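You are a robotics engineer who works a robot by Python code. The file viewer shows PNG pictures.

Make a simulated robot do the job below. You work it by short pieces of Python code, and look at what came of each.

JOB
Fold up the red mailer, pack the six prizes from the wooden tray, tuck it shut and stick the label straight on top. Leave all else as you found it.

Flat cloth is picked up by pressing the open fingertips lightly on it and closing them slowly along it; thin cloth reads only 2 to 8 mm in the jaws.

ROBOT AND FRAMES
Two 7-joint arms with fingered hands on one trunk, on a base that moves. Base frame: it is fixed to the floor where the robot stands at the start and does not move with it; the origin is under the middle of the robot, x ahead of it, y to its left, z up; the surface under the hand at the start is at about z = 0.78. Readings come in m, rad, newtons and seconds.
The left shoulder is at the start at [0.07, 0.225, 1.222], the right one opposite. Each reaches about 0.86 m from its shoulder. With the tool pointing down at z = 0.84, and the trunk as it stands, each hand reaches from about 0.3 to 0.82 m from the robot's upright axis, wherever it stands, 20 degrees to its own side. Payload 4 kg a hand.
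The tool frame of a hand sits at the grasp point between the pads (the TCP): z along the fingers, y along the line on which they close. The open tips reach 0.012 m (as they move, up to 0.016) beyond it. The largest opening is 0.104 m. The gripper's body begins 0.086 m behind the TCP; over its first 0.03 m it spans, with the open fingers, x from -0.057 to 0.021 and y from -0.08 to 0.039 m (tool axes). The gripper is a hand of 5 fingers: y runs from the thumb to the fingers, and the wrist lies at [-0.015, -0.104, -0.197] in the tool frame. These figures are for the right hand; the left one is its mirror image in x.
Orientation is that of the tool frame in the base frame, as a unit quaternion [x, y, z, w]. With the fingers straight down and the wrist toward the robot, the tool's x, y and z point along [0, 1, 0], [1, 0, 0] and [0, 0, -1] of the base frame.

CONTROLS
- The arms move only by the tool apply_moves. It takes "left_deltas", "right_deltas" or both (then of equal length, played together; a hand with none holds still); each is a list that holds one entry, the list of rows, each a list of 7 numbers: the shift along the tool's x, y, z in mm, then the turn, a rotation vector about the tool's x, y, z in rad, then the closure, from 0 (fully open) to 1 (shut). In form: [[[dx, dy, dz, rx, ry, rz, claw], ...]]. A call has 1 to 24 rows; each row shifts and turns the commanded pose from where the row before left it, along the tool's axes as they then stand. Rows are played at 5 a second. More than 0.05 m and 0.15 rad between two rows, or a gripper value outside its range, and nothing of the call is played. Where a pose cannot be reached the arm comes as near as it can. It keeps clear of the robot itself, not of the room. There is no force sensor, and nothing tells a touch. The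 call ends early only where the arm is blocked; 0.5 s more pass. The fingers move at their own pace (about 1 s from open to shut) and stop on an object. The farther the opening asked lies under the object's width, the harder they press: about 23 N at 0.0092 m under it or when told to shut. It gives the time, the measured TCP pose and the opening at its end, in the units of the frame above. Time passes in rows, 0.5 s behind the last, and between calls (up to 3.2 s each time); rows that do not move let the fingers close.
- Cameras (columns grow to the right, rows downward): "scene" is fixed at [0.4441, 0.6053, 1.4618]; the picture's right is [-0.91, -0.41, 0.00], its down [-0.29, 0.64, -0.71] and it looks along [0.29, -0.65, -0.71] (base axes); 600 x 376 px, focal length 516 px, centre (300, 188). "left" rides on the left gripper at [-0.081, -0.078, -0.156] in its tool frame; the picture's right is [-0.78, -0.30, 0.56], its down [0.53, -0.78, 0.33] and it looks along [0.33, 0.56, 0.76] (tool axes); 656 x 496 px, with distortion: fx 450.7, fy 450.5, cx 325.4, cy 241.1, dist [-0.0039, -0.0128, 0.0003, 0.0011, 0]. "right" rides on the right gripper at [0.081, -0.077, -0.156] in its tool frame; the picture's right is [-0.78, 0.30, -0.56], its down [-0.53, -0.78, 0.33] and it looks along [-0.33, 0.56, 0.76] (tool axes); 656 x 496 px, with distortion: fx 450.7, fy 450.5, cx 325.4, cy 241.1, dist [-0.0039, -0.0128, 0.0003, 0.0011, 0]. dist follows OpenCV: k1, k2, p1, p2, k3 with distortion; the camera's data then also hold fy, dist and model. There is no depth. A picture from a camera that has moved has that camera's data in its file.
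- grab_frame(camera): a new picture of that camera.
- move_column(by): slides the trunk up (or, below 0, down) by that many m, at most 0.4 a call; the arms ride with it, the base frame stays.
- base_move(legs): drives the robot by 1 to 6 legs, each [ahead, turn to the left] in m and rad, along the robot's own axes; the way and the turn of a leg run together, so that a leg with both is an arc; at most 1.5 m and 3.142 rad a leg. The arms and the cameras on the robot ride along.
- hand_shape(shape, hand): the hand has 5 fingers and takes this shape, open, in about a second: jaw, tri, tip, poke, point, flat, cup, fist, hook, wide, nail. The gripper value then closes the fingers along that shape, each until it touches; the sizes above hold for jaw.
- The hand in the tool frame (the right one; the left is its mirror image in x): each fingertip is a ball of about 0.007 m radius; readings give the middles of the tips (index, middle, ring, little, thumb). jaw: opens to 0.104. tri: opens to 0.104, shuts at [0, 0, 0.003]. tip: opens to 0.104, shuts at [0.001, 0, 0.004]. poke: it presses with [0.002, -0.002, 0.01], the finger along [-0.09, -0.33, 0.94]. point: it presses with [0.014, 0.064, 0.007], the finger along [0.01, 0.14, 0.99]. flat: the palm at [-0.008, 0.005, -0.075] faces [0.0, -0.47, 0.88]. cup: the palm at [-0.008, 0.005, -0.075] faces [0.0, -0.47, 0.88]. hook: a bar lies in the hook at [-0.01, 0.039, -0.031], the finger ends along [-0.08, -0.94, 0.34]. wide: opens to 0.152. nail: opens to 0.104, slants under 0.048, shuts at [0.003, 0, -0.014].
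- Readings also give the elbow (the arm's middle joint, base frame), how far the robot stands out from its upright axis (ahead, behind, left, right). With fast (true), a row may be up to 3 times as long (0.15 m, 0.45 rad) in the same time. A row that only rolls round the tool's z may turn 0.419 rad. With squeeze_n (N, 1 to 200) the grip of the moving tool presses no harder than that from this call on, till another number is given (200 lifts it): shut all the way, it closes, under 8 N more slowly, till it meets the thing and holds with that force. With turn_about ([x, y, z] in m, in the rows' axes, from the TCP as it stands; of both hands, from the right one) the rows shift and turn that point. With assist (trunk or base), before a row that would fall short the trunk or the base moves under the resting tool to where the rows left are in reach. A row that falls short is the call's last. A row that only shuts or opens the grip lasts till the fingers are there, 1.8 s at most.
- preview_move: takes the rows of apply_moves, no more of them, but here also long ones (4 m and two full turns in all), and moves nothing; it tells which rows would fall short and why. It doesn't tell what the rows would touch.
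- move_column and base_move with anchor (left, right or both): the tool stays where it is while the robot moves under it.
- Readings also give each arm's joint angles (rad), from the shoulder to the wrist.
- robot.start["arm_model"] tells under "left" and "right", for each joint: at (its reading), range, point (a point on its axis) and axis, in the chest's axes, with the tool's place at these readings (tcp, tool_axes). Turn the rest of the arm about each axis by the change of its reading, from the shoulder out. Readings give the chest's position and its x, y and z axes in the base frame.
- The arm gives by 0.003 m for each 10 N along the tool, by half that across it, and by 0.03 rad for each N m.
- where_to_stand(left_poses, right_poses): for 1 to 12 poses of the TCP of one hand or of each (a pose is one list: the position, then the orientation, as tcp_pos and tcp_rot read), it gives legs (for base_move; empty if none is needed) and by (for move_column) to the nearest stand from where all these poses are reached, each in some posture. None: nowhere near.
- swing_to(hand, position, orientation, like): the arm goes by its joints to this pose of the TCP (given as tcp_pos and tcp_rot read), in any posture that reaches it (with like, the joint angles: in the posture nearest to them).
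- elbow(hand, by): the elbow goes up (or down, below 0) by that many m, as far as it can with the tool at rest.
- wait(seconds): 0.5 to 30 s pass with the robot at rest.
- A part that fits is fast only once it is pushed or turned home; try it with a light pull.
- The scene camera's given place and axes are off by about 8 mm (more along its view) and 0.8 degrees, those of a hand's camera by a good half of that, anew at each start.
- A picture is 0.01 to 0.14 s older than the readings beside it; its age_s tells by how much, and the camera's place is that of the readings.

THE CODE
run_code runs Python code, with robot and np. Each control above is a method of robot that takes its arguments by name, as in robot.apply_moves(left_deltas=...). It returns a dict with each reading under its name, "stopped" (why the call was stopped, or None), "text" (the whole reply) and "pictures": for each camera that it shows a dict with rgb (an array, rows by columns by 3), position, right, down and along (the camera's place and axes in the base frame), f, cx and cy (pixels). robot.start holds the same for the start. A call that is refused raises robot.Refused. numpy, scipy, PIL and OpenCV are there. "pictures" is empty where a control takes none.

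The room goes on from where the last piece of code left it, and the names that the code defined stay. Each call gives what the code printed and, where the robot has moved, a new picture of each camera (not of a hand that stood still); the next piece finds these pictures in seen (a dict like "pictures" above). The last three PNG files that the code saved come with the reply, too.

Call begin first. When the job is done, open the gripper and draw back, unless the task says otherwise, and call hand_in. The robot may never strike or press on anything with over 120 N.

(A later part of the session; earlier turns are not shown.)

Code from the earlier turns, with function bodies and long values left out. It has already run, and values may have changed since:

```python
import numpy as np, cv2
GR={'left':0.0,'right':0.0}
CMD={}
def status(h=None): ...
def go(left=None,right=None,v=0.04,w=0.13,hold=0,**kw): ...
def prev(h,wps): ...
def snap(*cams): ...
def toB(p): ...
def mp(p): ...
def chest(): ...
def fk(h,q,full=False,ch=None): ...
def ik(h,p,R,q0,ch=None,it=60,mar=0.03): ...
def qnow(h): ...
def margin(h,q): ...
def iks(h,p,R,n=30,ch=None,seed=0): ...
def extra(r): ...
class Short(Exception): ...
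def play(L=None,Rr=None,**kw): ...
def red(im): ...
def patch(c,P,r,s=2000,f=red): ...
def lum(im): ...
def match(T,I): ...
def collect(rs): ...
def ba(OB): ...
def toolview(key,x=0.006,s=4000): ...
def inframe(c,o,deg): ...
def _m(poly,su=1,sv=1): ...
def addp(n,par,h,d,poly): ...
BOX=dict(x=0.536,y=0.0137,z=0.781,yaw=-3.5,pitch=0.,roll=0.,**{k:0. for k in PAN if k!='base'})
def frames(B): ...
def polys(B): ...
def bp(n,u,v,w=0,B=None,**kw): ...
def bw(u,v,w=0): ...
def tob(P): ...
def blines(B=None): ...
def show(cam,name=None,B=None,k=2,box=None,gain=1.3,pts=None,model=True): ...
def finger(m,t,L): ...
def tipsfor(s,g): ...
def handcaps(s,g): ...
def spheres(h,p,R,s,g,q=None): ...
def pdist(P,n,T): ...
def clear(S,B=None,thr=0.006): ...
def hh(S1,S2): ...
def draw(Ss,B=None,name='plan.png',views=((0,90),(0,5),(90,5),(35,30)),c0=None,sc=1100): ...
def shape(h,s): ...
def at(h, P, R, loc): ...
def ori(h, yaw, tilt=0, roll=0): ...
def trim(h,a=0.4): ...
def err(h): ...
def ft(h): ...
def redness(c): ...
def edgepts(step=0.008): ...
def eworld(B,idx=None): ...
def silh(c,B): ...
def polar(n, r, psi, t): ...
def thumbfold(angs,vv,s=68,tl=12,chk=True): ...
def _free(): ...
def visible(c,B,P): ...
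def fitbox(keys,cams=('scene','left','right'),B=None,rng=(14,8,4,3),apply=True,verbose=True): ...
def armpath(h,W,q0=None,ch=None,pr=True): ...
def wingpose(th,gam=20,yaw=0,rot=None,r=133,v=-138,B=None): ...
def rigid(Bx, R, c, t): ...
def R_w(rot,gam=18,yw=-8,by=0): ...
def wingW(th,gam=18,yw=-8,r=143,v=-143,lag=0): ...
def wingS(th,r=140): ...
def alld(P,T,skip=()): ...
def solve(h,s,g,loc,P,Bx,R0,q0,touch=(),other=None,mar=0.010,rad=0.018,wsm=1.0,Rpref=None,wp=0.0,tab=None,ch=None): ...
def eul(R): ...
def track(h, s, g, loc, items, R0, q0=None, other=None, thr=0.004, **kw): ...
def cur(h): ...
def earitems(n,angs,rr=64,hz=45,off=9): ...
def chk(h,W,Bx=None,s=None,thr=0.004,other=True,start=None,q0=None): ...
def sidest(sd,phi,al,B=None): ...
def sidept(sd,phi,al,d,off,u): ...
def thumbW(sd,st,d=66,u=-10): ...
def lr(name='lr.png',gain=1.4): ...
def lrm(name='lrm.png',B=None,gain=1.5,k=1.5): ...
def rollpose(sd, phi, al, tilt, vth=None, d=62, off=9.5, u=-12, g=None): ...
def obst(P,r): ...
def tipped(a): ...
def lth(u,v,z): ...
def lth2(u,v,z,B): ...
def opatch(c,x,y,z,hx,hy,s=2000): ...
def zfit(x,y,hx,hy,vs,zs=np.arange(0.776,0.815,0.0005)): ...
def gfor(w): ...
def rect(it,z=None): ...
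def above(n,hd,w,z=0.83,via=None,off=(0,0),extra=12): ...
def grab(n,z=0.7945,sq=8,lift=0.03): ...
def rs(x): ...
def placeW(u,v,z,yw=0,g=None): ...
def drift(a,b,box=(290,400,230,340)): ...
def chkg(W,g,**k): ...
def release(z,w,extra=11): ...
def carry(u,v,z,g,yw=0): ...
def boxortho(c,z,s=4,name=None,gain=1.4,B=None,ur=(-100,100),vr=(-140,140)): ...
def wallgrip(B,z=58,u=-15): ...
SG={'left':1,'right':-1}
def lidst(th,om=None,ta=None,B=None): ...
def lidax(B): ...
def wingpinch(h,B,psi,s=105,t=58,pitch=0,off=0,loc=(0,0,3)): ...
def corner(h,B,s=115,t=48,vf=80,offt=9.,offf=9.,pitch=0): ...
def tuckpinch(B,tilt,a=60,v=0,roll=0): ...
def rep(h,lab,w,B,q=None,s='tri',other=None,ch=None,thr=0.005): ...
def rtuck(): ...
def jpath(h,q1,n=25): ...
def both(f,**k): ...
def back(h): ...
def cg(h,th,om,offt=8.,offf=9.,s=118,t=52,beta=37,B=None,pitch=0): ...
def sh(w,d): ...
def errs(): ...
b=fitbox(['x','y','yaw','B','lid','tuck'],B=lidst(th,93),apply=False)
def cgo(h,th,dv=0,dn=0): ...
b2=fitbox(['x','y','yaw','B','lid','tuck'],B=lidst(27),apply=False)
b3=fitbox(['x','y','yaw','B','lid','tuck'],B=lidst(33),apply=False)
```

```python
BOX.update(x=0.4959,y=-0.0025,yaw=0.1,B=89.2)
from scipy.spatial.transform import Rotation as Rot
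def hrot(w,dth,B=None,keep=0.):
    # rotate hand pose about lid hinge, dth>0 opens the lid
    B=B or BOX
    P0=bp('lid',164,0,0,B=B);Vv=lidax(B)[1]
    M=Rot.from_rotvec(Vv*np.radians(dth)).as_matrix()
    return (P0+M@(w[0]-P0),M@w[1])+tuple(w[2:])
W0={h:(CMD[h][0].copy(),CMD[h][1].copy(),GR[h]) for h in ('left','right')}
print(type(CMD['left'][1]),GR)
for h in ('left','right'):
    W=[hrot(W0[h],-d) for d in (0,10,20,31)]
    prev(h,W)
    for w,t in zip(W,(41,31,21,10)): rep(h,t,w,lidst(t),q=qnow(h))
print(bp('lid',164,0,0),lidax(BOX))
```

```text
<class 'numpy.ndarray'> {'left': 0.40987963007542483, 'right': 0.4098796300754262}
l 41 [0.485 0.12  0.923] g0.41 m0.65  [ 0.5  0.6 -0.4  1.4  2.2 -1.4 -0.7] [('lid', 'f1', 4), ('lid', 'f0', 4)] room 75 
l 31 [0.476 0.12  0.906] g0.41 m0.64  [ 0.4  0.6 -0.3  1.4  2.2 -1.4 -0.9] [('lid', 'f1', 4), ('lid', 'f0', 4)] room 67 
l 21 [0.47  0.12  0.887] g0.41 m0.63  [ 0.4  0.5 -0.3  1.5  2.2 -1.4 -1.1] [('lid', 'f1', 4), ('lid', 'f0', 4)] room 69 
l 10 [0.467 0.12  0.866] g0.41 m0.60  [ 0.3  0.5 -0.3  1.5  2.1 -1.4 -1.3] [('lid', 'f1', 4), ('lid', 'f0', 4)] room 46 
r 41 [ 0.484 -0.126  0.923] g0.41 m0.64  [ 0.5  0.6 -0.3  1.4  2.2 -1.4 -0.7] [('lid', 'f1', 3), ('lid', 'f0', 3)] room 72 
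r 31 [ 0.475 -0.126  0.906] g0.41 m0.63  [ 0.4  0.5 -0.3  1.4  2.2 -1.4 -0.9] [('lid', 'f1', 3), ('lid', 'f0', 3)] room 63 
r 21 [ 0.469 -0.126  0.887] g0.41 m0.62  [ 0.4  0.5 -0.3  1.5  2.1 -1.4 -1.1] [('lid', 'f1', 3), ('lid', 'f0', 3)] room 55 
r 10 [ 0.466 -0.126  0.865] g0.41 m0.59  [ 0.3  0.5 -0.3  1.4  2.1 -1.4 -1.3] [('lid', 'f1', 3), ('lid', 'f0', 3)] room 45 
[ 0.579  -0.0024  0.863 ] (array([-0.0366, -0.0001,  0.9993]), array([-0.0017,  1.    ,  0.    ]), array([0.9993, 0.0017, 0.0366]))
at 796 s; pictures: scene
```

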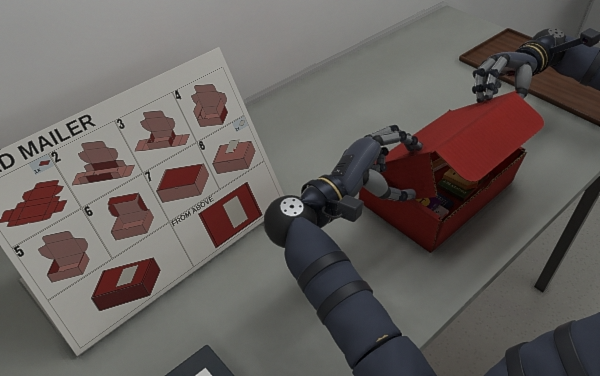

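```python
both(lambda h:[hrot(W0[h],-d) for d in (5,10,15,21)],v=0.025,hold=1)
status()
snap('scene','left','right')
b3=fitbox(['x','y','yaw','B','lid','tuck'],B=lidst(20),apply=False); print(180-b3['B']-b3['lid'])
lrm(B=b3)
```

```text
left p=[0.4707 0.1186 0.8847] gap=0.0612 q=[ 0.35  0.53 -0.28  1.45  2.14 -1.4  -1.14] err(mm)=[ 1.3 -1.6 -0.9] ang=0.011
right p=[ 0.4693 -0.1248  0.8852] gap=0.0626 q=[ 0.35  0.52 -0.27  1.46  2.14 -1.39 -1.12] err(mm)=[1.1 0.8 0.2] ang=0.012
fit x=0.4957(0.1) y=-0.0026(0.3) yaw=-1.0(0.1) B=89.2(0.3) lid=68.6(0.4) tuck=62.0(0.4) med 0.6 [('scene', 170), ('left', 80), ('right', 83)]
22.249550200956648
at 797 s; pictures: scene, right, left, lrm.png
```

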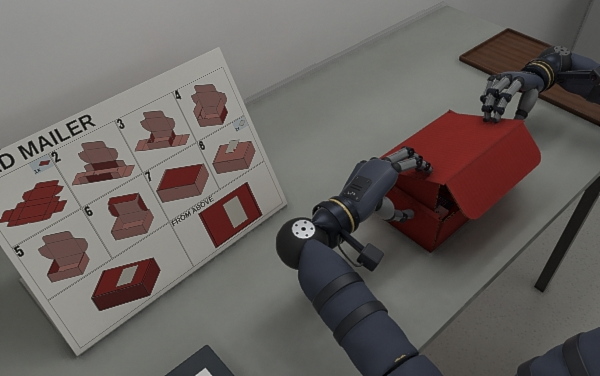

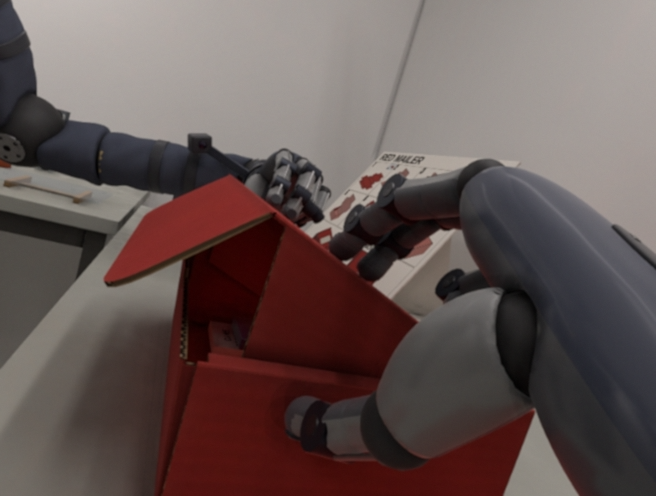

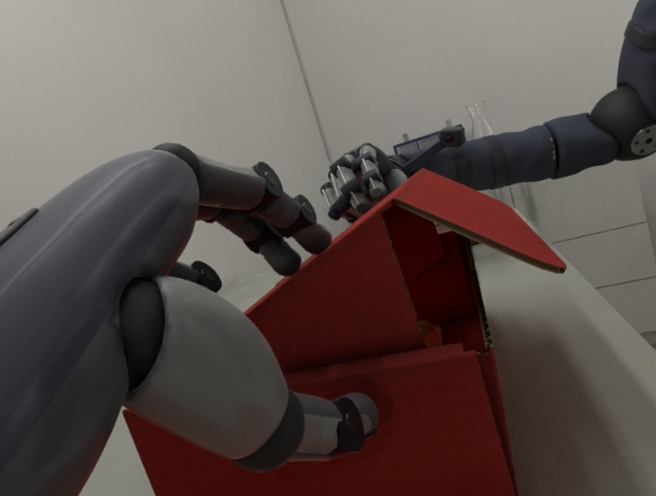

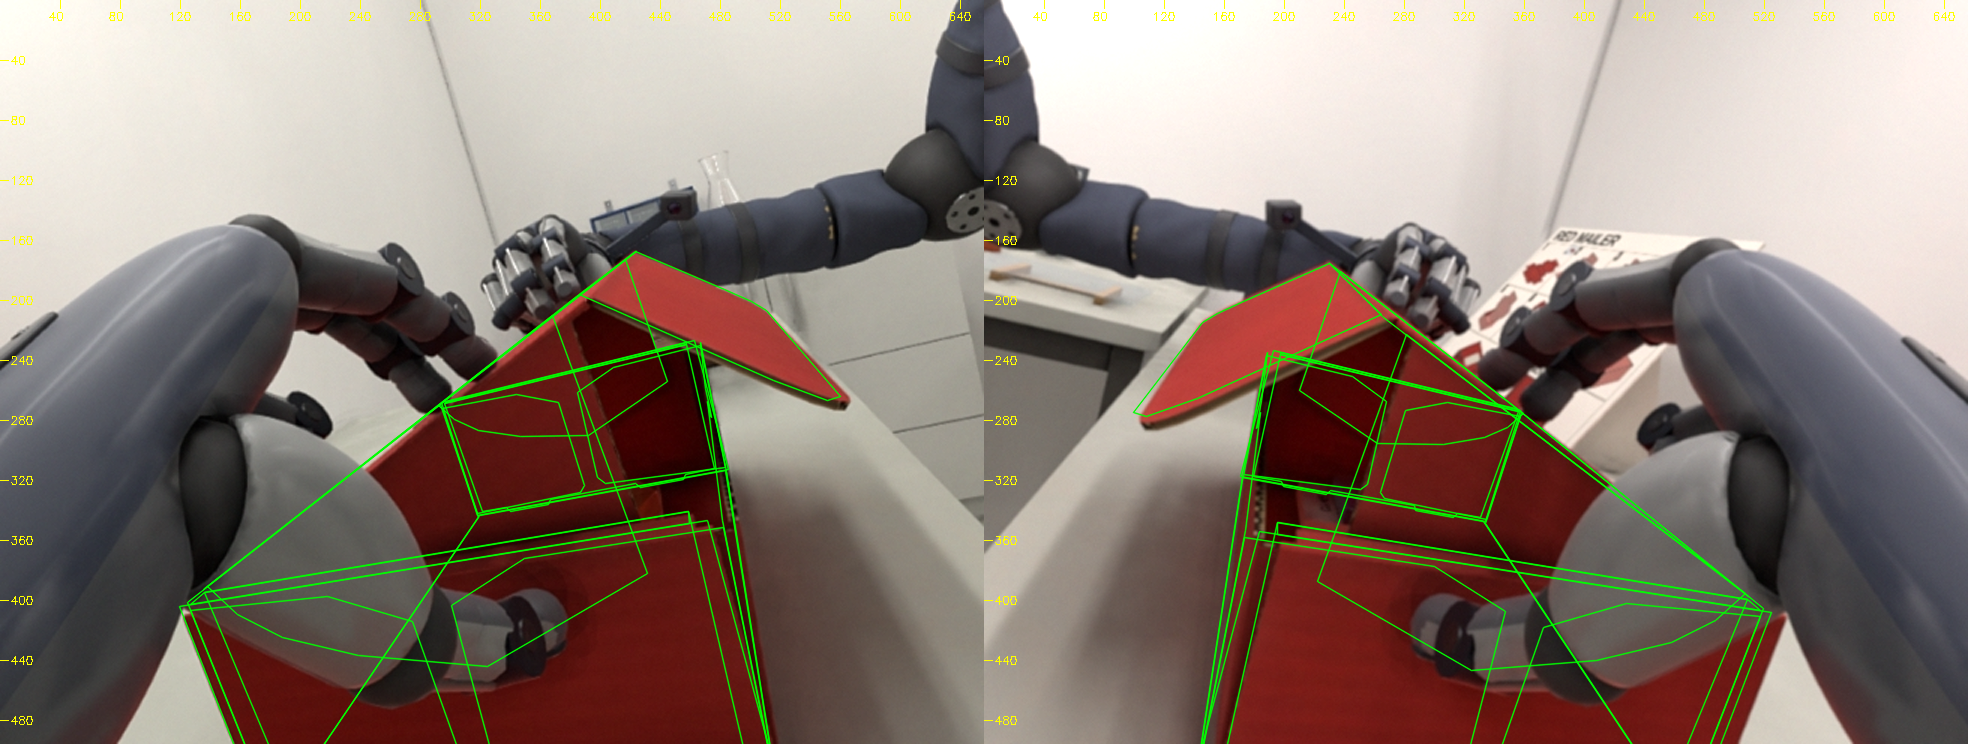

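```python
both(lambda h:[hrot(W0[h],-d) for d in (15,10,5,0)],v=0.025,hold=3)
status()
snap('scene','left','right')
b3=fitbox(['x','y','yaw','B','lid','tuck'],B=lidst(33),apply=False); print(180-b3['B']-b3['lid'])
lrm(B=b3)
```

```text
left p=[0.4862 0.1201 0.9223] gap=0.0611 q=[ 0.46  0.56 -0.34  1.41  2.19 -1.37 -0.74] err(mm)=[ 1.4 -0.1 -1. ] ang=0.005
right p=[ 0.483  -0.1235  0.9247] gap=0.0622 q=[ 0.46  0.55 -0.35  1.41  2.19 -1.36 -0.73] err(mm)=[-0.6  2.1  1.4] ang=0.006
fit x=0.4956(0.1) y=-0.0018(0.2) yaw=0.0(0.1) B=89.3(0.2) lid=49.3(0.3) tuck=63.2(0.4) med 0.49 [('scene', 268), ('left', 111), ('right', 91)]
41.40308426359211
at 799 s; pictures: scene, right, left, lrm.png
```

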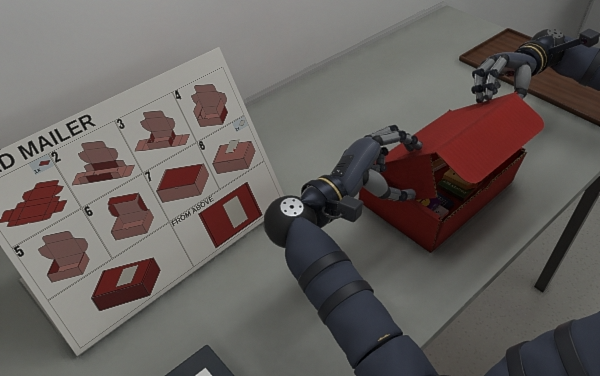

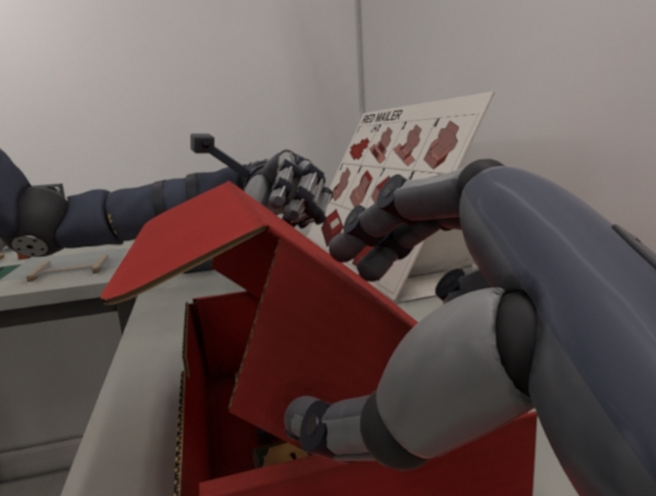

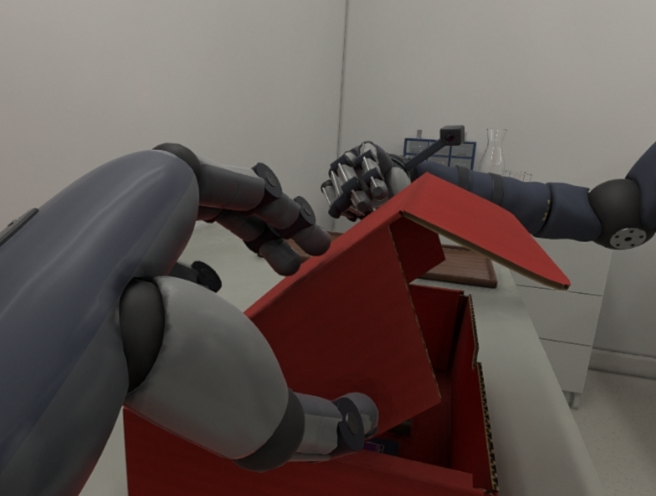

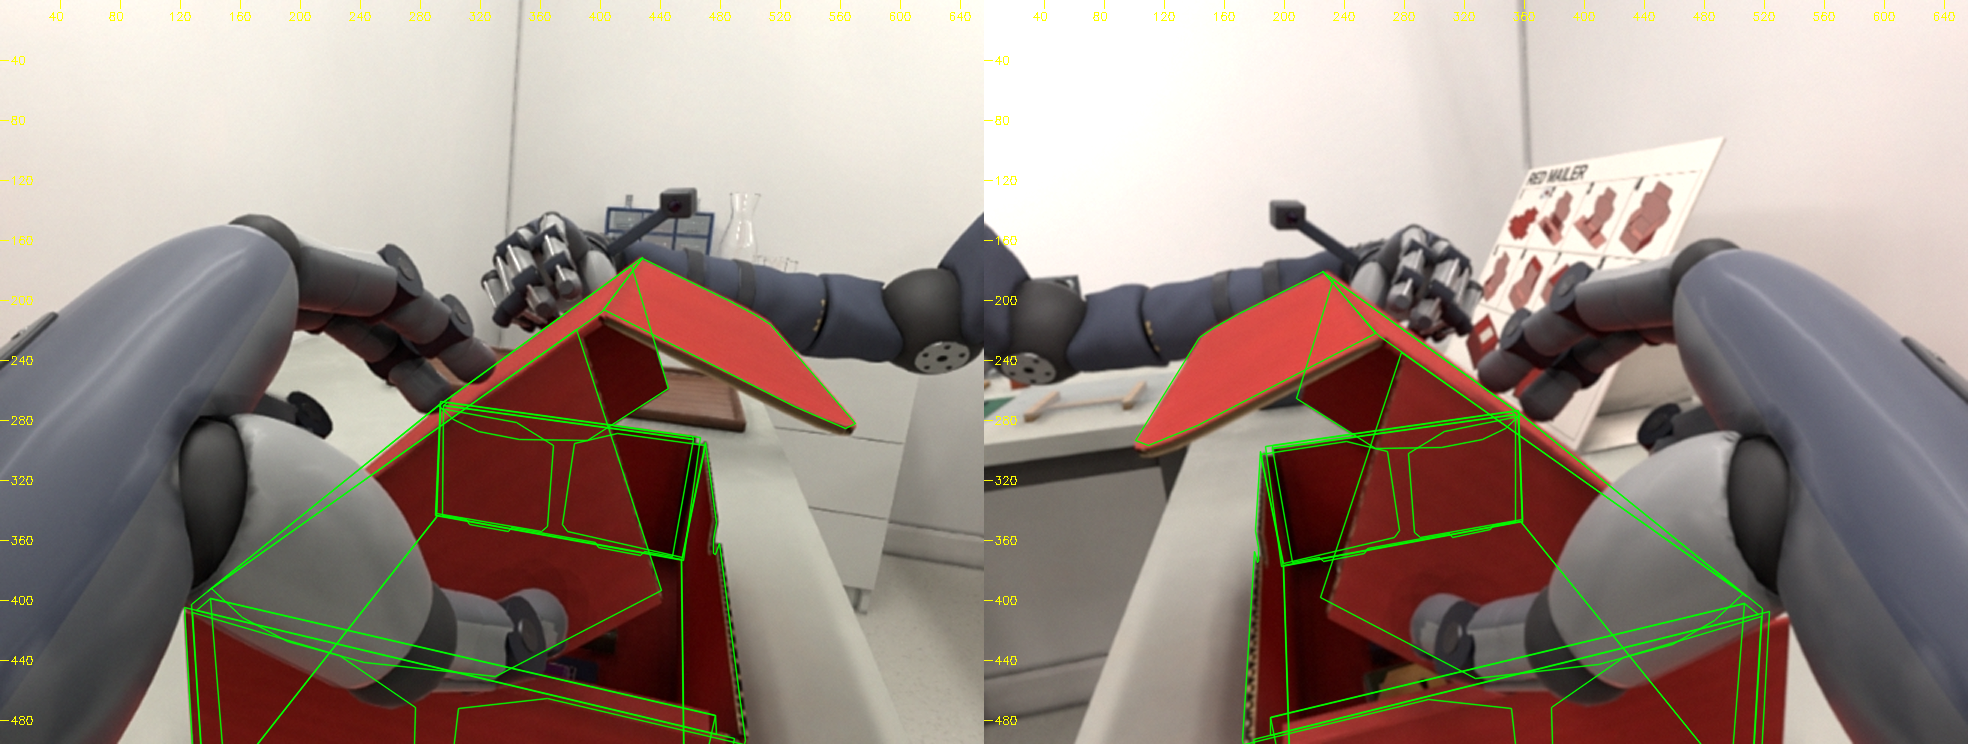

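```python
both(lambda h:[hrot(W0[h],-d) for d in (5,10,15,20,25,28)],v=0.025,hold=1)
status()
both(lambda h:[hrot(W0[h],-d) for d in (32,)],v=0.015,hold=2)
status()
snap('scene','left','right')
b3=fitbox(['x','y','yaw','B','lid','tuck'],B=lidst(9),apply=False); print(180-b3['B']-b3['lid'])
lrm(B=b3)
```

```text
left p=[0.4685 0.1189 0.8713] gap=0.0611 q=[ 0.32  0.52 -0.26  1.46  2.13 -1.4  -1.27] err(mm)=[ 1.  -1.2 -0.8] ang=0.011
right p=[ 0.4665 -0.1249  0.8729] gap=0.0622 q=[ 0.32  0.5  -0.25  1.45  2.12 -1.41 -1.27] err(mm)=[0.  0.7 1.6] ang=0.010
left p=[0.4681 0.1183 0.8642] gap=0.0616 q=[ 0.32  0.51 -0.25  1.44  2.12 -1.42 -1.35] err(mm)=[ 1.  -1.8 -0.1] ang=0.007
right p=[ 0.4665 -0.1242  0.8656] gap=0.0619 q=[ 0.31  0.51 -0.26  1.45  2.12 -1.41 -1.35] err(mm)=[0.3 1.4 2.2] ang=0.009
fit x=0.4964(0.1) y=-0.0016(0.2) yaw=0.0(0.1) B=90.6(0.2) lid=79.2(0.3) tuck=62.1(0.4) med 0.54 [('scene', 170), ('left', 111), ('right', 101)]
10.224758933242342
at 801 s; pictures: scene, right, left, lrm.png
```

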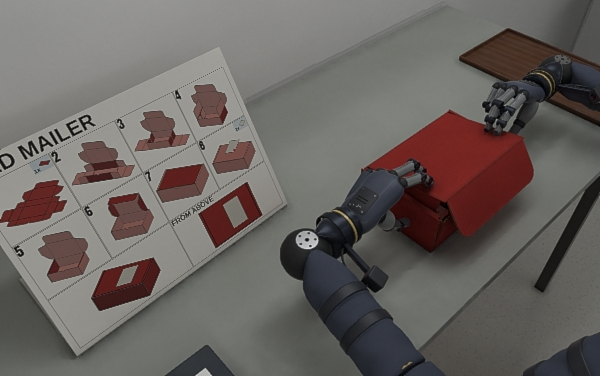

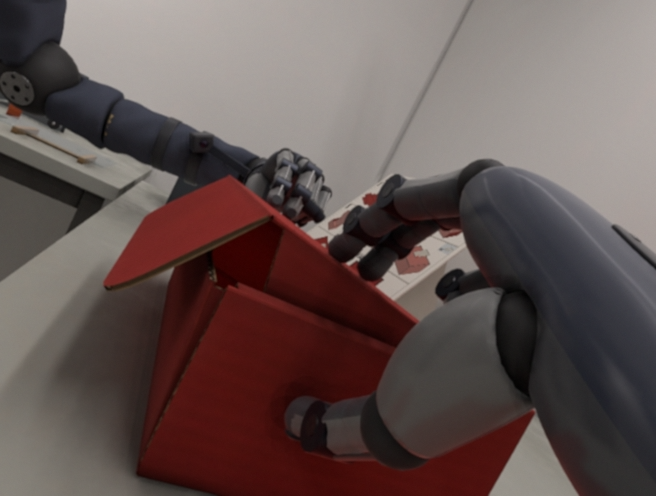

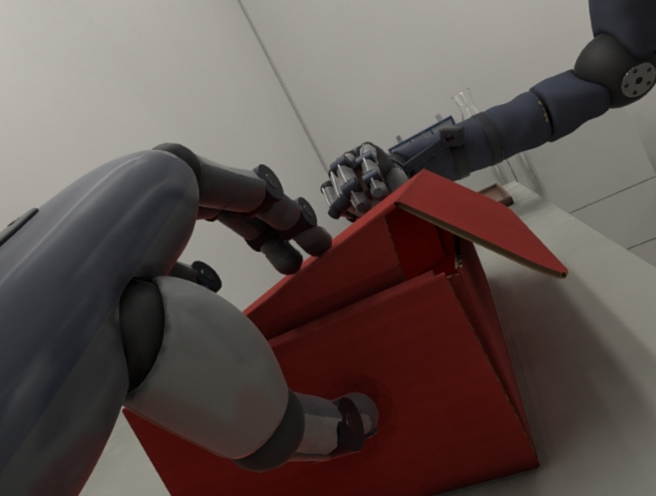

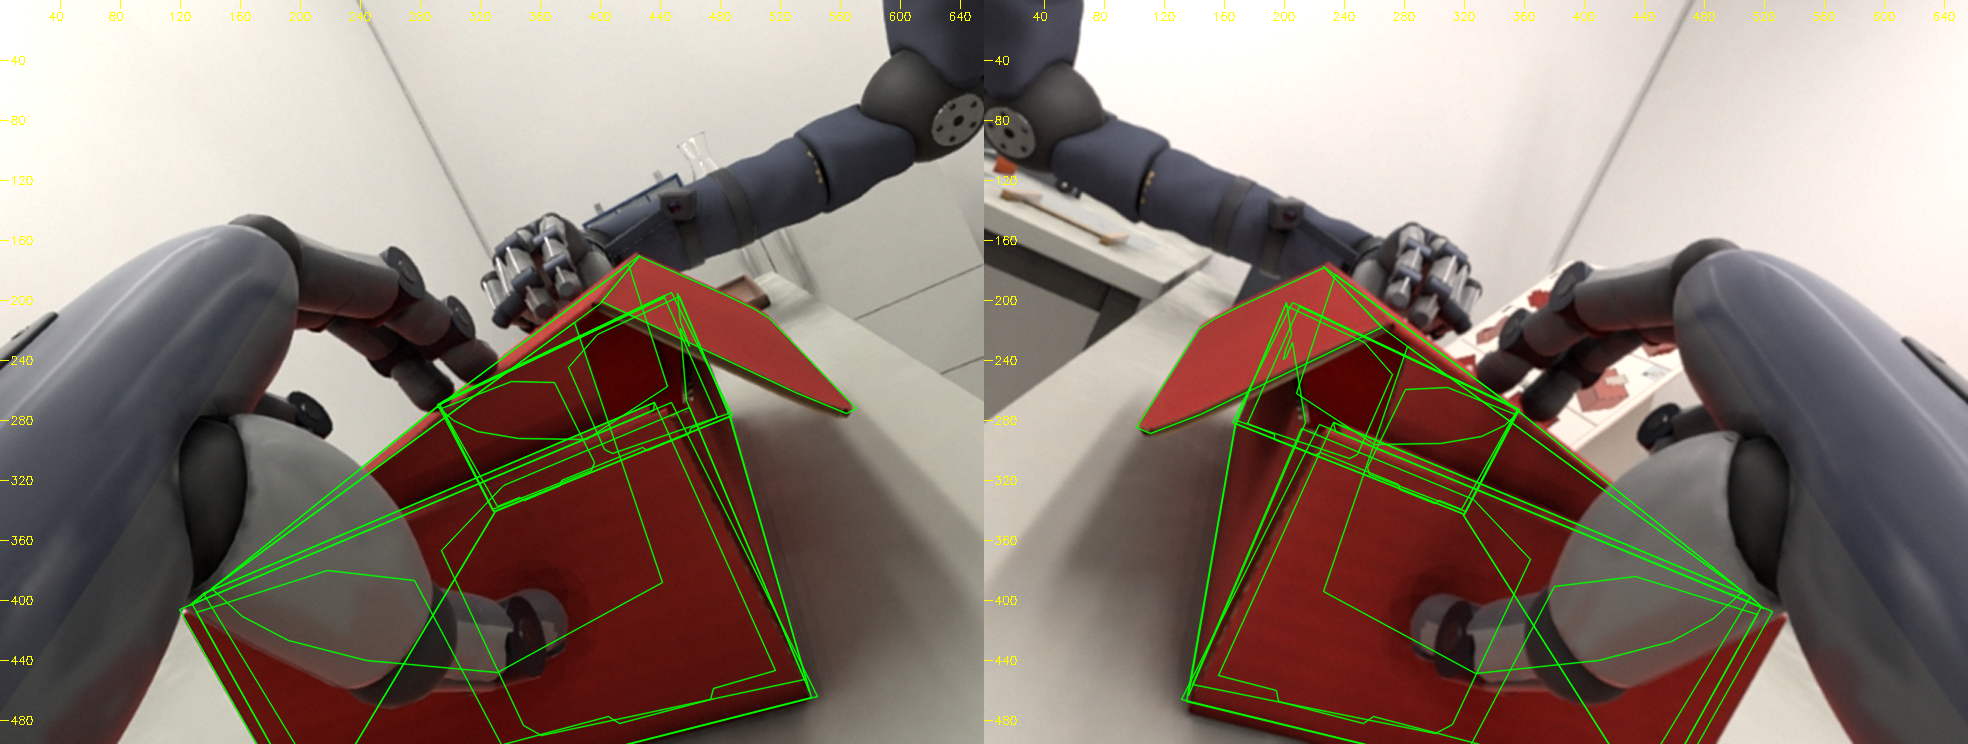

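```python
both(lambda h:[hrot(W0[h],-d) for d in (27,22,17,12,7,2,0)],v=0.025,hold=3)
status()
snap('scene','left','right')
b3=fitbox(['x','y','yaw','B','lid','tuck'],B=lidst(32),apply=False); print(180-b3['B']-b3['lid'])
lrm(B=b3)
```

```text
left p=[0.4852 0.1197 0.9233] gap=0.0624 q=[ 0.46  0.57 -0.35  1.42  2.2  -1.36 -0.74] err(mm)=[ 0.4 -0.5  0. ] ang=0.006
right p=[ 0.4836 -0.1246  0.9233] gap=0.0625 q=[ 0.46  0.55 -0.34  1.41  2.18 -1.37 -0.73] err(mm)=[0.1 1.  0. ] ang=0.007
fit x=0.4947(0.2) y=-0.0014(0.3) yaw=-0.5(0.1) B=87.1(0.2) lid=63.4(0.2) tuck=59.9(0.3) med 0.45 [('scene', 215), ('left', 71), ('right', 100)]
29.544395790703014
at 804 s; pictures: scene, right, left, lrm.png
```

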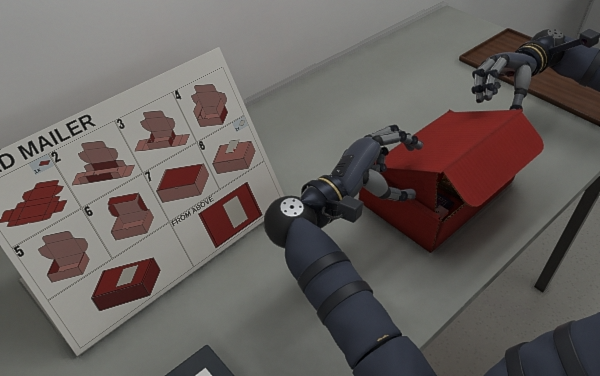

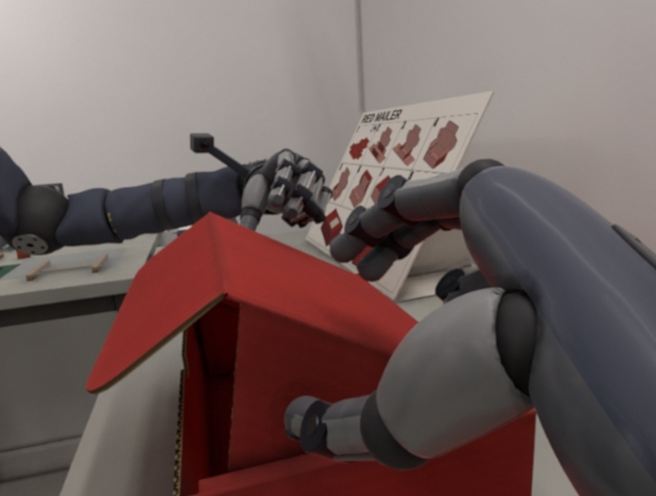

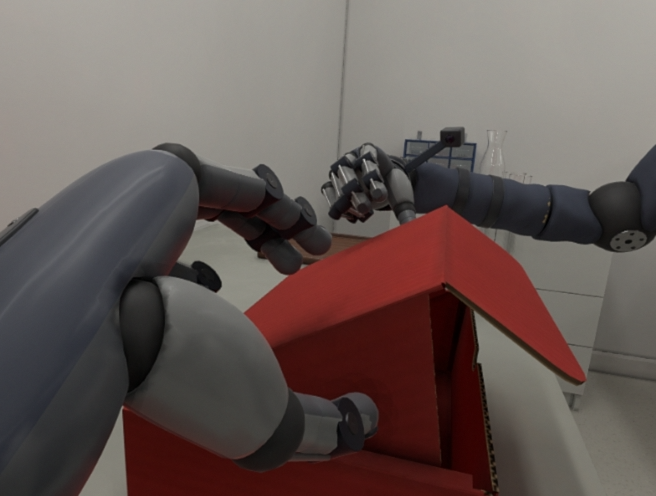

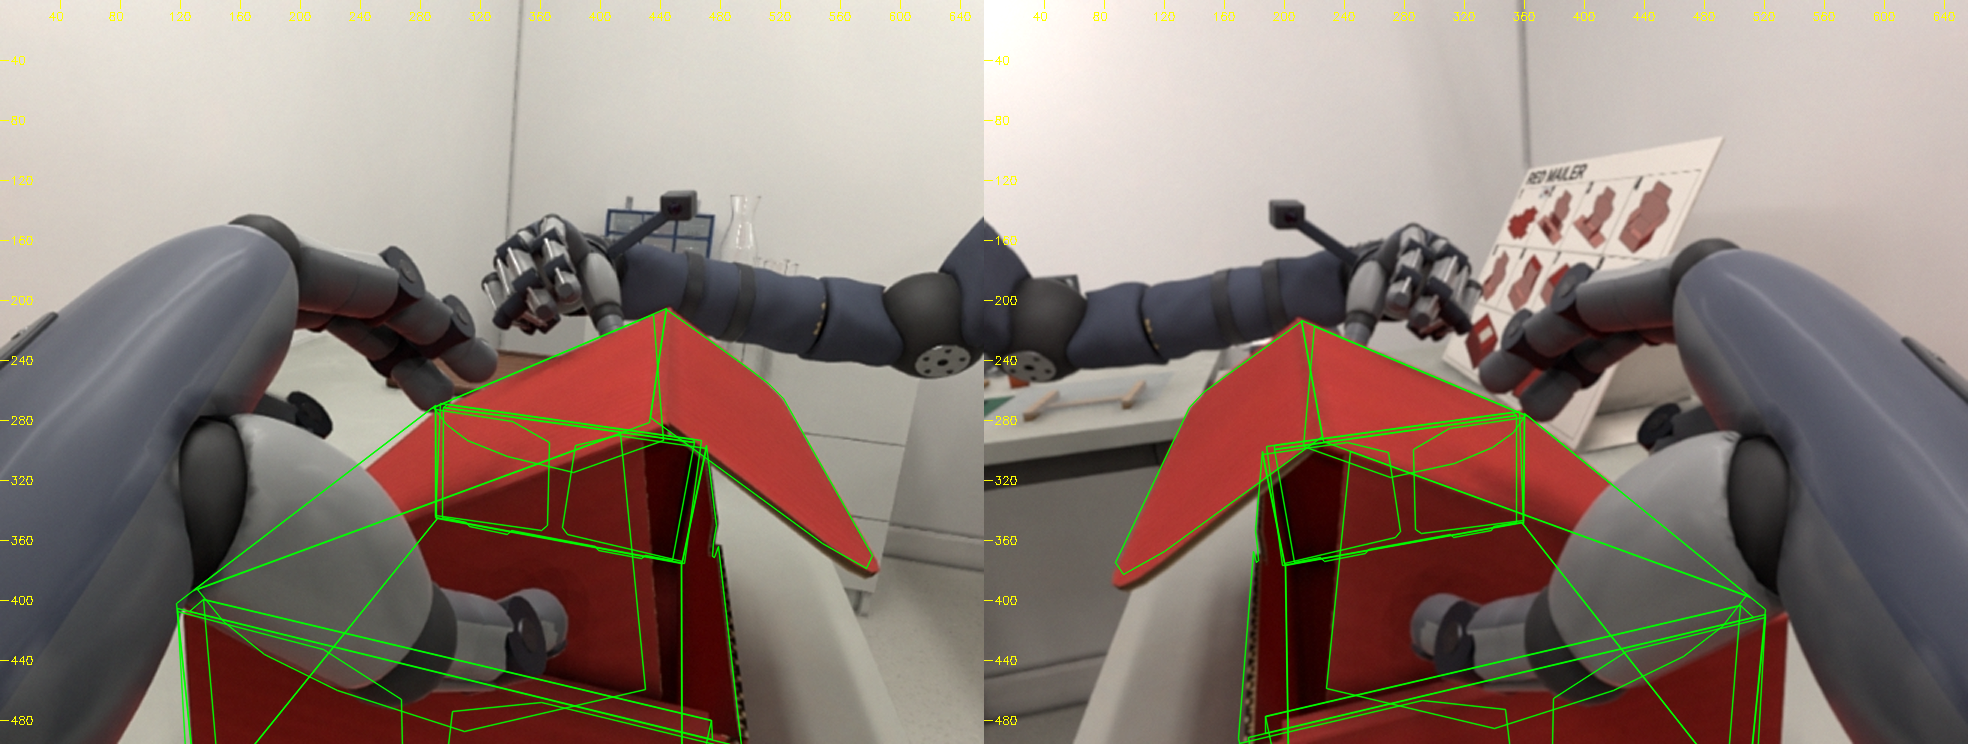

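```python
BOX.update(x=0.4952,y=-0.0018,yaw=-0.1,B=87.5,tuck=61.5); BOX['lid']=180-29-BOX['B']
def thumbw(th,al,tilt,a=45,off=7.0,v=0,B=None,g=0.0,yaw=0):
    Bx=lidst(th,ta=al,B=B)
    P=bp('tuck',325+a,v,-off,B=Bx)
    R=ori('right',yaw+Bx['yaw'],tilt)
    return (at('right',P,R,[0,-(59-52*g),3]),R,g),Bx
for tl in (-10,0,10,20):
  print('tilt',tl)
  q=None
  for th,al in ((29,62),(30,80),(30,101),(21,101)):
    w,Bx=thumbw(th,al,tl,off=8.5)
    q,S=rep('right',(th,al),w,Bx,q=q,thr=0.012)
def bracew(gap=0,z=68,v=5,roll=0,tilt=0,g=0.1,B=None):
    B=B or BOX
    R=ori('left',-90+B['yaw'],tilt,roll)
    P=bp('B',82+z,v,-8.5-gap,B=B)
    return (at('left',P,R,[0,0,3]),R,g)
print(frames(BOX).keys())
for roll in (-15,0,15):
    w=bracew(roll=roll); print(np.round(w[1],2)[:,2]); rep('left',roll,w,BOX,s='tip',thr=0.012)
```

```text
tilt -10
r (29, 62) [ 0.456 -0.002  0.916] g0.00 m0.19  [ 1.2  0.3 -1.3  2.   0.8 -1.8  1.4] [('lid', 'f1', -6), ('lid', 'f0', -5), ('tuck', 'th', 2)] room 115 
r (30, 80) [ 0.465 -0.002  0.907] g0.00 m0.22  [ 1.2  0.3 -1.3  2.   0.8 -1.8  1.4] [('lid', 'f1', -7), ('lid', 'f0', -6), ('tuck', 'th', 2), ('lid', 'th', 9)] room 106 
r (30, 101) [ 0.477 -0.002  0.896] g0.00 m0.26  [ 1.2  0.3 -1.3  1.9  0.8 -1.7  1.4] [('lid', 'th', -7), ('lid', 'f0', -7), ('tuck', 'th', -7), ('lid', 'f1', -6)] room 95 
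r (21, 101) [ 0.473 -0.002  0.87 ] g0.00 m0.30  [ 1.1  0.3 -1.3  1.9  0.7 -1.7  1.4] [('tuck', 'th', -10), ('lid', 'f0', -9), ('lid', 'th', -8), ('lid', 'f1', -7)] room 69 
tilt 0
r (29, 62) [ 0.457 -0.002  0.927] g0.00 m0.17  [ 1.2  0.3 -1.3  2.1  0.7 -1.8  1.5] [('tuck', 'th', 2)] room 136 
r (30, 80) [ 0.465 -0.002  0.917] g0.00 m0.20  [ 1.2  0.3 -1.4  2.1  0.6 -1.8  1.5] [('tuck', 'th', 2), ('lid', 'f1', 7), ('lid', 'f0', 8)] room 126 
r (30, 101) [ 0.478 -0.002  0.907] g0.00 m0.25  [ 1.2  0.3 -1.4  2.   0.6 -1.8  1.5] [('tuck', 'th', 0), ('lid', 'th', 1), ('lid', 'f1', 4), ('lid', 'f0', 5)] room 116 
r (21, 101) [ 0.473 -0.002  0.881] g0.00 m0.28  [ 1.1  0.3 -1.4  2.   0.6 -1.7  1.5] [('lid', 'f1', -8), ('lid', 'f0', -7), ('lid', 'th', -6), ('tuck', 'th', -6)] room 90 
tilt 10
r (29, 62) [ 0.455 -0.002  0.937] g0.00 m0.13  [ 1.2  0.3 -1.4  2.2  0.5 -1.9  1.6] [('tuck', 'th', 2)] room 138 
r (30, 80) [ 0.463 -0.002  0.928] g0.00 m0.17  [ 1.2  0.3 -1.4  2.2  0.5 -1.8  1.6] [('tuck', 'th', 2)] room 129 
r (30, 101) [ 0.476 -0.002  0.917] g0.00 m0.22  [ 1.2  0.3 -1.5  2.1  0.4 -1.8  1.6] [('tuck', 'th', 2), ('lid', 'th', 8)] room 118 
r (21, 101) [ 0.472 -0.002  0.891] g0.00 m0.25  [ 1.2  0.4 -1.5  2.1  0.4 -1.8  1.6] [('lid', 'th', 1), ('tuck', 'th', 1), ('lid', 'f1', 6), ('lid', 'f0', 7)] room 92 
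tilt 20
r (29, 62) [ 0.452 -0.002  0.947] g0.00 m0.24  [ 0.3 -0.2 -0.8  2.3 -0.6 -1.7  0.5] [('tuck', 'th', 2)] room 77 
r (30, 80) [ 0.46  -0.002  0.937] g0.00 m0.26  [ 0.3 -0.1 -0.8  2.2 -0.6 -1.7  0.5] [('tuck', 'th', 2)] room 77 
r (30, 101) [ 0.473 -0.002  0.927] g0.00 m0.27  [ 0.3 -0.1 -0.7  2.2 -0.6 -1.6  0.5] [('tuck', 'th', 2)] room 73 
r (21, 101) [ 0.469 -0.002  0.901] g0.00 m0.31  [ 0.2 -0.1 -0.8  2.2 -0.6 -1.6  0.5] [('tuck', 'th', 2), ('lid', 'th', 9), ('F', 'th', 12)] room 79 
dict_keys(['base', 'F', 'B', 'lid', 'tuck', 'eFL', 'eBL', 'SL', 'rL', 'IL', 'wL', 'eFR', 'eBR', 'SR', 'rR', 'IR', 'wR'])
[-0.26  0.   -0.97]
l -15 [0.589 0.003 0.851] g0.10 m0.59  [ 1.3  0.2 -1.3  0.8  1.9 -1.4 -1. ] [('B', 'th', 0), ('B', 'f0', 0), ('lid', 'f0', 1), ('lid', 'th', 2)] room 61 
[ 0.  0. -1.]
l 0 [0.589 0.003 0.852] g0.10 m0.75  [ 1.2  0.4 -1.3  1.2  1.7 -1.1 -0.9] [('B', 'f0', -3), ('lid', 'f0', -3), ('B', 'th', -2), ('lid', 'th', -2)] room 61 
[ 0.26 -0.   -0.97]
l 15 [0.588 0.003 0.851] g0.10 m0.87  [ 1.3  0.5 -1.4  1.4  1.5 -0.9 -0.8] [('B', 'f0', -7), ('lid', 'f0', -7), ('B', 'th', -6), ('lid', 'th', -6)] room 61
at 804 s; pictures: none, as the robot has not moved
```

```python
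cl=(CMD['left'][0].copy(),CMD['left'][1].copy(),GR['left']); cr=(CMD['right'][0].copy(),CMD['right'][1].copy(),GR['right'])
wb=bracew(gap=12,roll=-22,z=68,v=10)
WL=[sh(cl,[0,0.04,0.01]),sh(cl,[0,0.05,0.08]),sh(wb,[0,0.05,0.13]),sh(wb,[0,0,0.08]),wb]
wt,_=thumbw(29,61.5,22,off=25,v=-10)
WR=[sh(cr,[0,-0.04,0.01]),sh(cr,[0,-0.05,0.08]),sh(wt,[0.01,-0.08,0.09]),sh(wt,[0,0,0.04]),wt]
prev('left',WL);prev('right',WR)
print(chk('left',WL,BOX,'tip',other=False)); print(chk('right',WR,BOX,'tri',other=False))
ql,Sl=rep('left','b',bracew(gap=0,roll=-22,z=68,v=10),BOX,s='tip',thr=0.012)
for th,al in ((29,62),(30,80),(30,101),(21,101)):
    w,Bx=thumbw(th,al,22,off=8.5,v=-10)
    q,S=rep('right',(th,al),w,Bx,thr=0.012,other=Sl)
```

```text
chk left margin 0.16 ikerr 0.000 {}
{}
chk right margin 0.03 ikerr 0.007 {}
{}
l b [0.59  0.008 0.851] g0.10 m0.47  [ 1.3  0.1 -1.3  0.5  2.  -1.5 -1.1] [('B', 'th', 0), ('B', 'f0', 0), ('lid', 'th', 3), ('lid', 'f0', 3)] room 62 
r (29, 62) [ 0.451 -0.012  0.948] g0.00 m0.22  [ 0.2 -0.1 -0.8  2.3 -0.6 -1.7  0.4] [('tuck', 'th', 2)] room 86 (60, 'cam', 'upper')
r (30, 80) [ 0.459 -0.012  0.939] g0.00 m0.24  [ 0.2 -0.1 -0.7  2.3 -0.6 -1.6  0.4] [('tuck', 'th', 2)] room 89 (61, 'cam', 'upper')
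r (30, 101) [ 0.472 -0.012  0.929] g0.00 m0.27  [ 0.2 -0.1 -0.7  2.2 -0.6 -1.6  0.5] [('tuck', 'th', 2)] room 86 (63, 'cam', 'upper')
r (21, 101) [ 0.468 -0.012  0.903] g0.00 m0.31  [ 0.3  0.  -0.8  2.2 -0.5 -1.6  0.7] [('tuck', 'th', 2), ('F', 'th', 9), ('lid', 'th', 10)] room 68 (68, 'f1', 'f0')
at 804 s; pictures: scene
```

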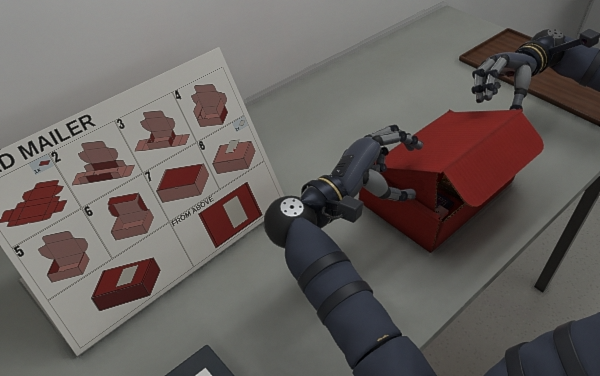

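```python
wt,_=thumbw(29,61.5,20,off=22,v=-10)
WR=[sh(cr,[0,-0.04,0.01]),sh(cr,[0,-0.05,0.07]),sh(wt,[0.0,-0.10,0.035]),sh(wt,[0,0,0.02]),wt]
print(prev('right',WR)); print(prev('left',WL))
chk('right',WR,BOX,'tri',other=False,thr=0.012)
for w in WR: rep('right','',w,BOX,thr=0.012)
```

```text
right hand would fall short: row 3 (row 3: joint 4 at its end (1 is at the shoulder); short by 0.015 m and 0.279 rad; another posture of the arm reaches the last pose; with assist the robot looks for a place from which the rows are in reach)
right fingertips at the last pose, as now bent (base frame): [[0.476, -0.118, 0.969], [0.469, -0.134, 0.969], [0.406, -0.123, 1.009], [0.398, -0.132, 1.015], [0.407, -0.096, 0.944]]
every row is in reach
left fingertips at the last pose, as now bent (base frame): [[0.565, -0.188, 0.851], [0.58, -0.194, 0.844], [0.633, -0.168, 0.893], [0.645, -0.172, 0.895], [0.604, -0.122, 0.848]]
chk right margin 0.03 ikerr 0.016 {}
r  [ 0.484 -0.166  0.933] g0.41 m0.54  [ 0.5  0.6 -0.3  1.4  2.2 -1.5 -0.7] [] room 76 
r  [ 0.484 -0.176  0.993] g0.41 m0.52  [ 0.5  0.6 -0.2  1.5  2.2 -1.5 -0.5] [] room 88 
right  NO IK
r  [ 0.445 -0.012  0.978] g0.00 m0.16  [ 0.3 -0.2 -0.8  2.3 -0.6 -1.8  0.4] [] room 74 
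r  [ 0.445 -0.012  0.958] g0.00 m0.20  [ 0.3 -0.2 -0.8  2.3 -0.6 -1.8  0.4] [] room 76
at 804 s; pictures: scene
```

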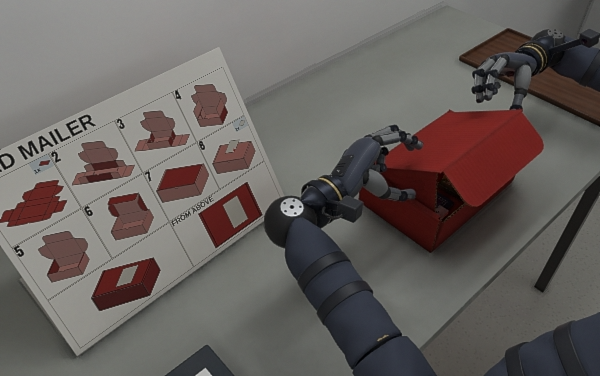

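```python
print(toB(np.array([0.59,-0.045,0.85])) if callable(toB) else toB)
WR=[sh(cr,[0,-0.04,0.01]),sh(cr,[0,-0.05,0.07]),(np.array([0.49,-0.05,1.02]),ori('right',50,20),0.2),(np.array([0.475,0.0,1.005]),ori('right',10,15),0.0),sh(wt,[0,0,0.02]),wt]
print(prev('right',WR))
chk('right',WR,BOX,'tri',other=False,thr=0.012)
```

```text
[ 0.5574 -0.1993  0.85  ]
every row is in reach
right fingertips at the last pose, as now bent (base frame): [[0.476, -0.118, 0.969], [0.469, -0.134, 0.969], [0.406, -0.123, 1.009], [0.398, -0.132, 1.015], [0.407, -0.096, 0.944]]
chk right margin 0.03 ikerr 0.000 {}
at 804 s; pictures: scene
```

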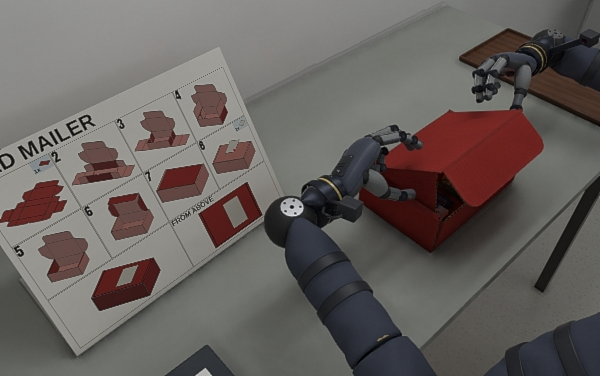

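```python
go(left=WL[:2],right=WR[:2],v=0.08,w=0.13)
shape('left','tip')
wb=bracew(gap=12,roll=-20,z=68,v=10)
WL2=[sh(wb,[0,0.05,0.13]),sh(wb,[0,0,0.07]),wb]
print(prev('left',WL2)); chk('left',WL2,BOX,'tip',thr=0.008)
go(left=WL2,v=0.08,hold=1)
status()
snap('scene','left','right')
b3=fitbox(['x','y','yaw','B','lid','tuck'],B=BOX,apply=False); print(180-b3['B']-b3['lid'])
lrm(B=b3)
```

```text
Traceback (most recent call last):
  File "code177", line 1, in <module>
    go(left=WL[:2],right=WR[:2],v=0.08,w=0.13)
    ~~^^^^^^^^^^^^^^^^^^^^^^^^^^^^^^^^^^^^^^^^
Refused: row 2 steps farther than a row can; nothing moved
at 804 s; pictures: scene
```

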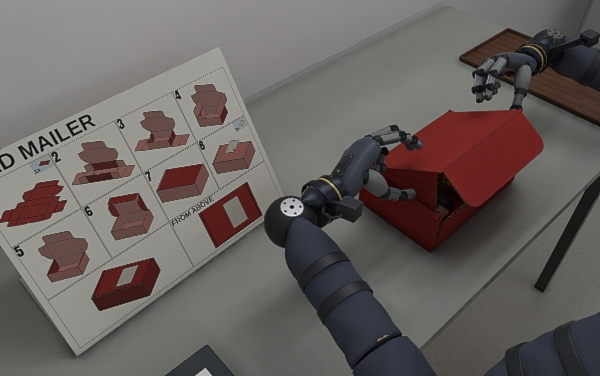

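```python
go(left=WL[:2],right=WR[:2],v=0.02,w=0.13)
shape('left','tip')
wb=bracew(gap=12,roll=-20,z=68,v=10)
WL2=[sh(wb,[0,0.05,0.13]),sh(wb,[0,0,0.07]),wb]
print(prev('left',WL2)); chk('left',WL2,BOX,'tip',thr=0.008)
go(left=WL2[:2],v=0.03)
go(left=WL2[2:],v=0.015,hold=1)
status()
snap('scene','left','right')
b3=fitbox(['x','y','yaw','B','lid','tuck'],B=BOX,apply=False); print(180-b3['B']-b3['lid'])
lrm(B=b3)
```

```text
every row is in reach
left fingertips at the last pose, as now bent (base frame): [[0.566, -0.209, 0.85], [0.613, -0.164, 0.892], [0.631, -0.167, 0.895], [0.643, -0.171, 0.897], [0.613, -0.102, 0.849]]
chk left margin 0.24 ikerr 0.000 {}
left p=[0.6038 0.0059 0.8512] gap=0.0926 q=[ 1.24 -0.02 -0.88  0.39  1.54 -1.58 -1.14] err(mm)=[ 2.1 -2.1  0.3] ang=0.004
right p=[ 0.4854 -0.174   0.9939] gap=0.0625 q=[ 0.53  0.66 -0.28  1.47  2.28 -1.41 -0.6 ] err(mm)=[1.8 1.6 0.6] ang=0.006
fit x=0.4962(0.2) y=-0.0023(0.3) yaw=0.2(0.1) B=89.2(0.1) lid=61.5(0.2) tuck=62.5(0.2) med 0.3 [('scene', 164), ('left', 64), ('right', 97)]
29.381722314731917
at 811 s; pictures: scene, right, left, lrm.png
```

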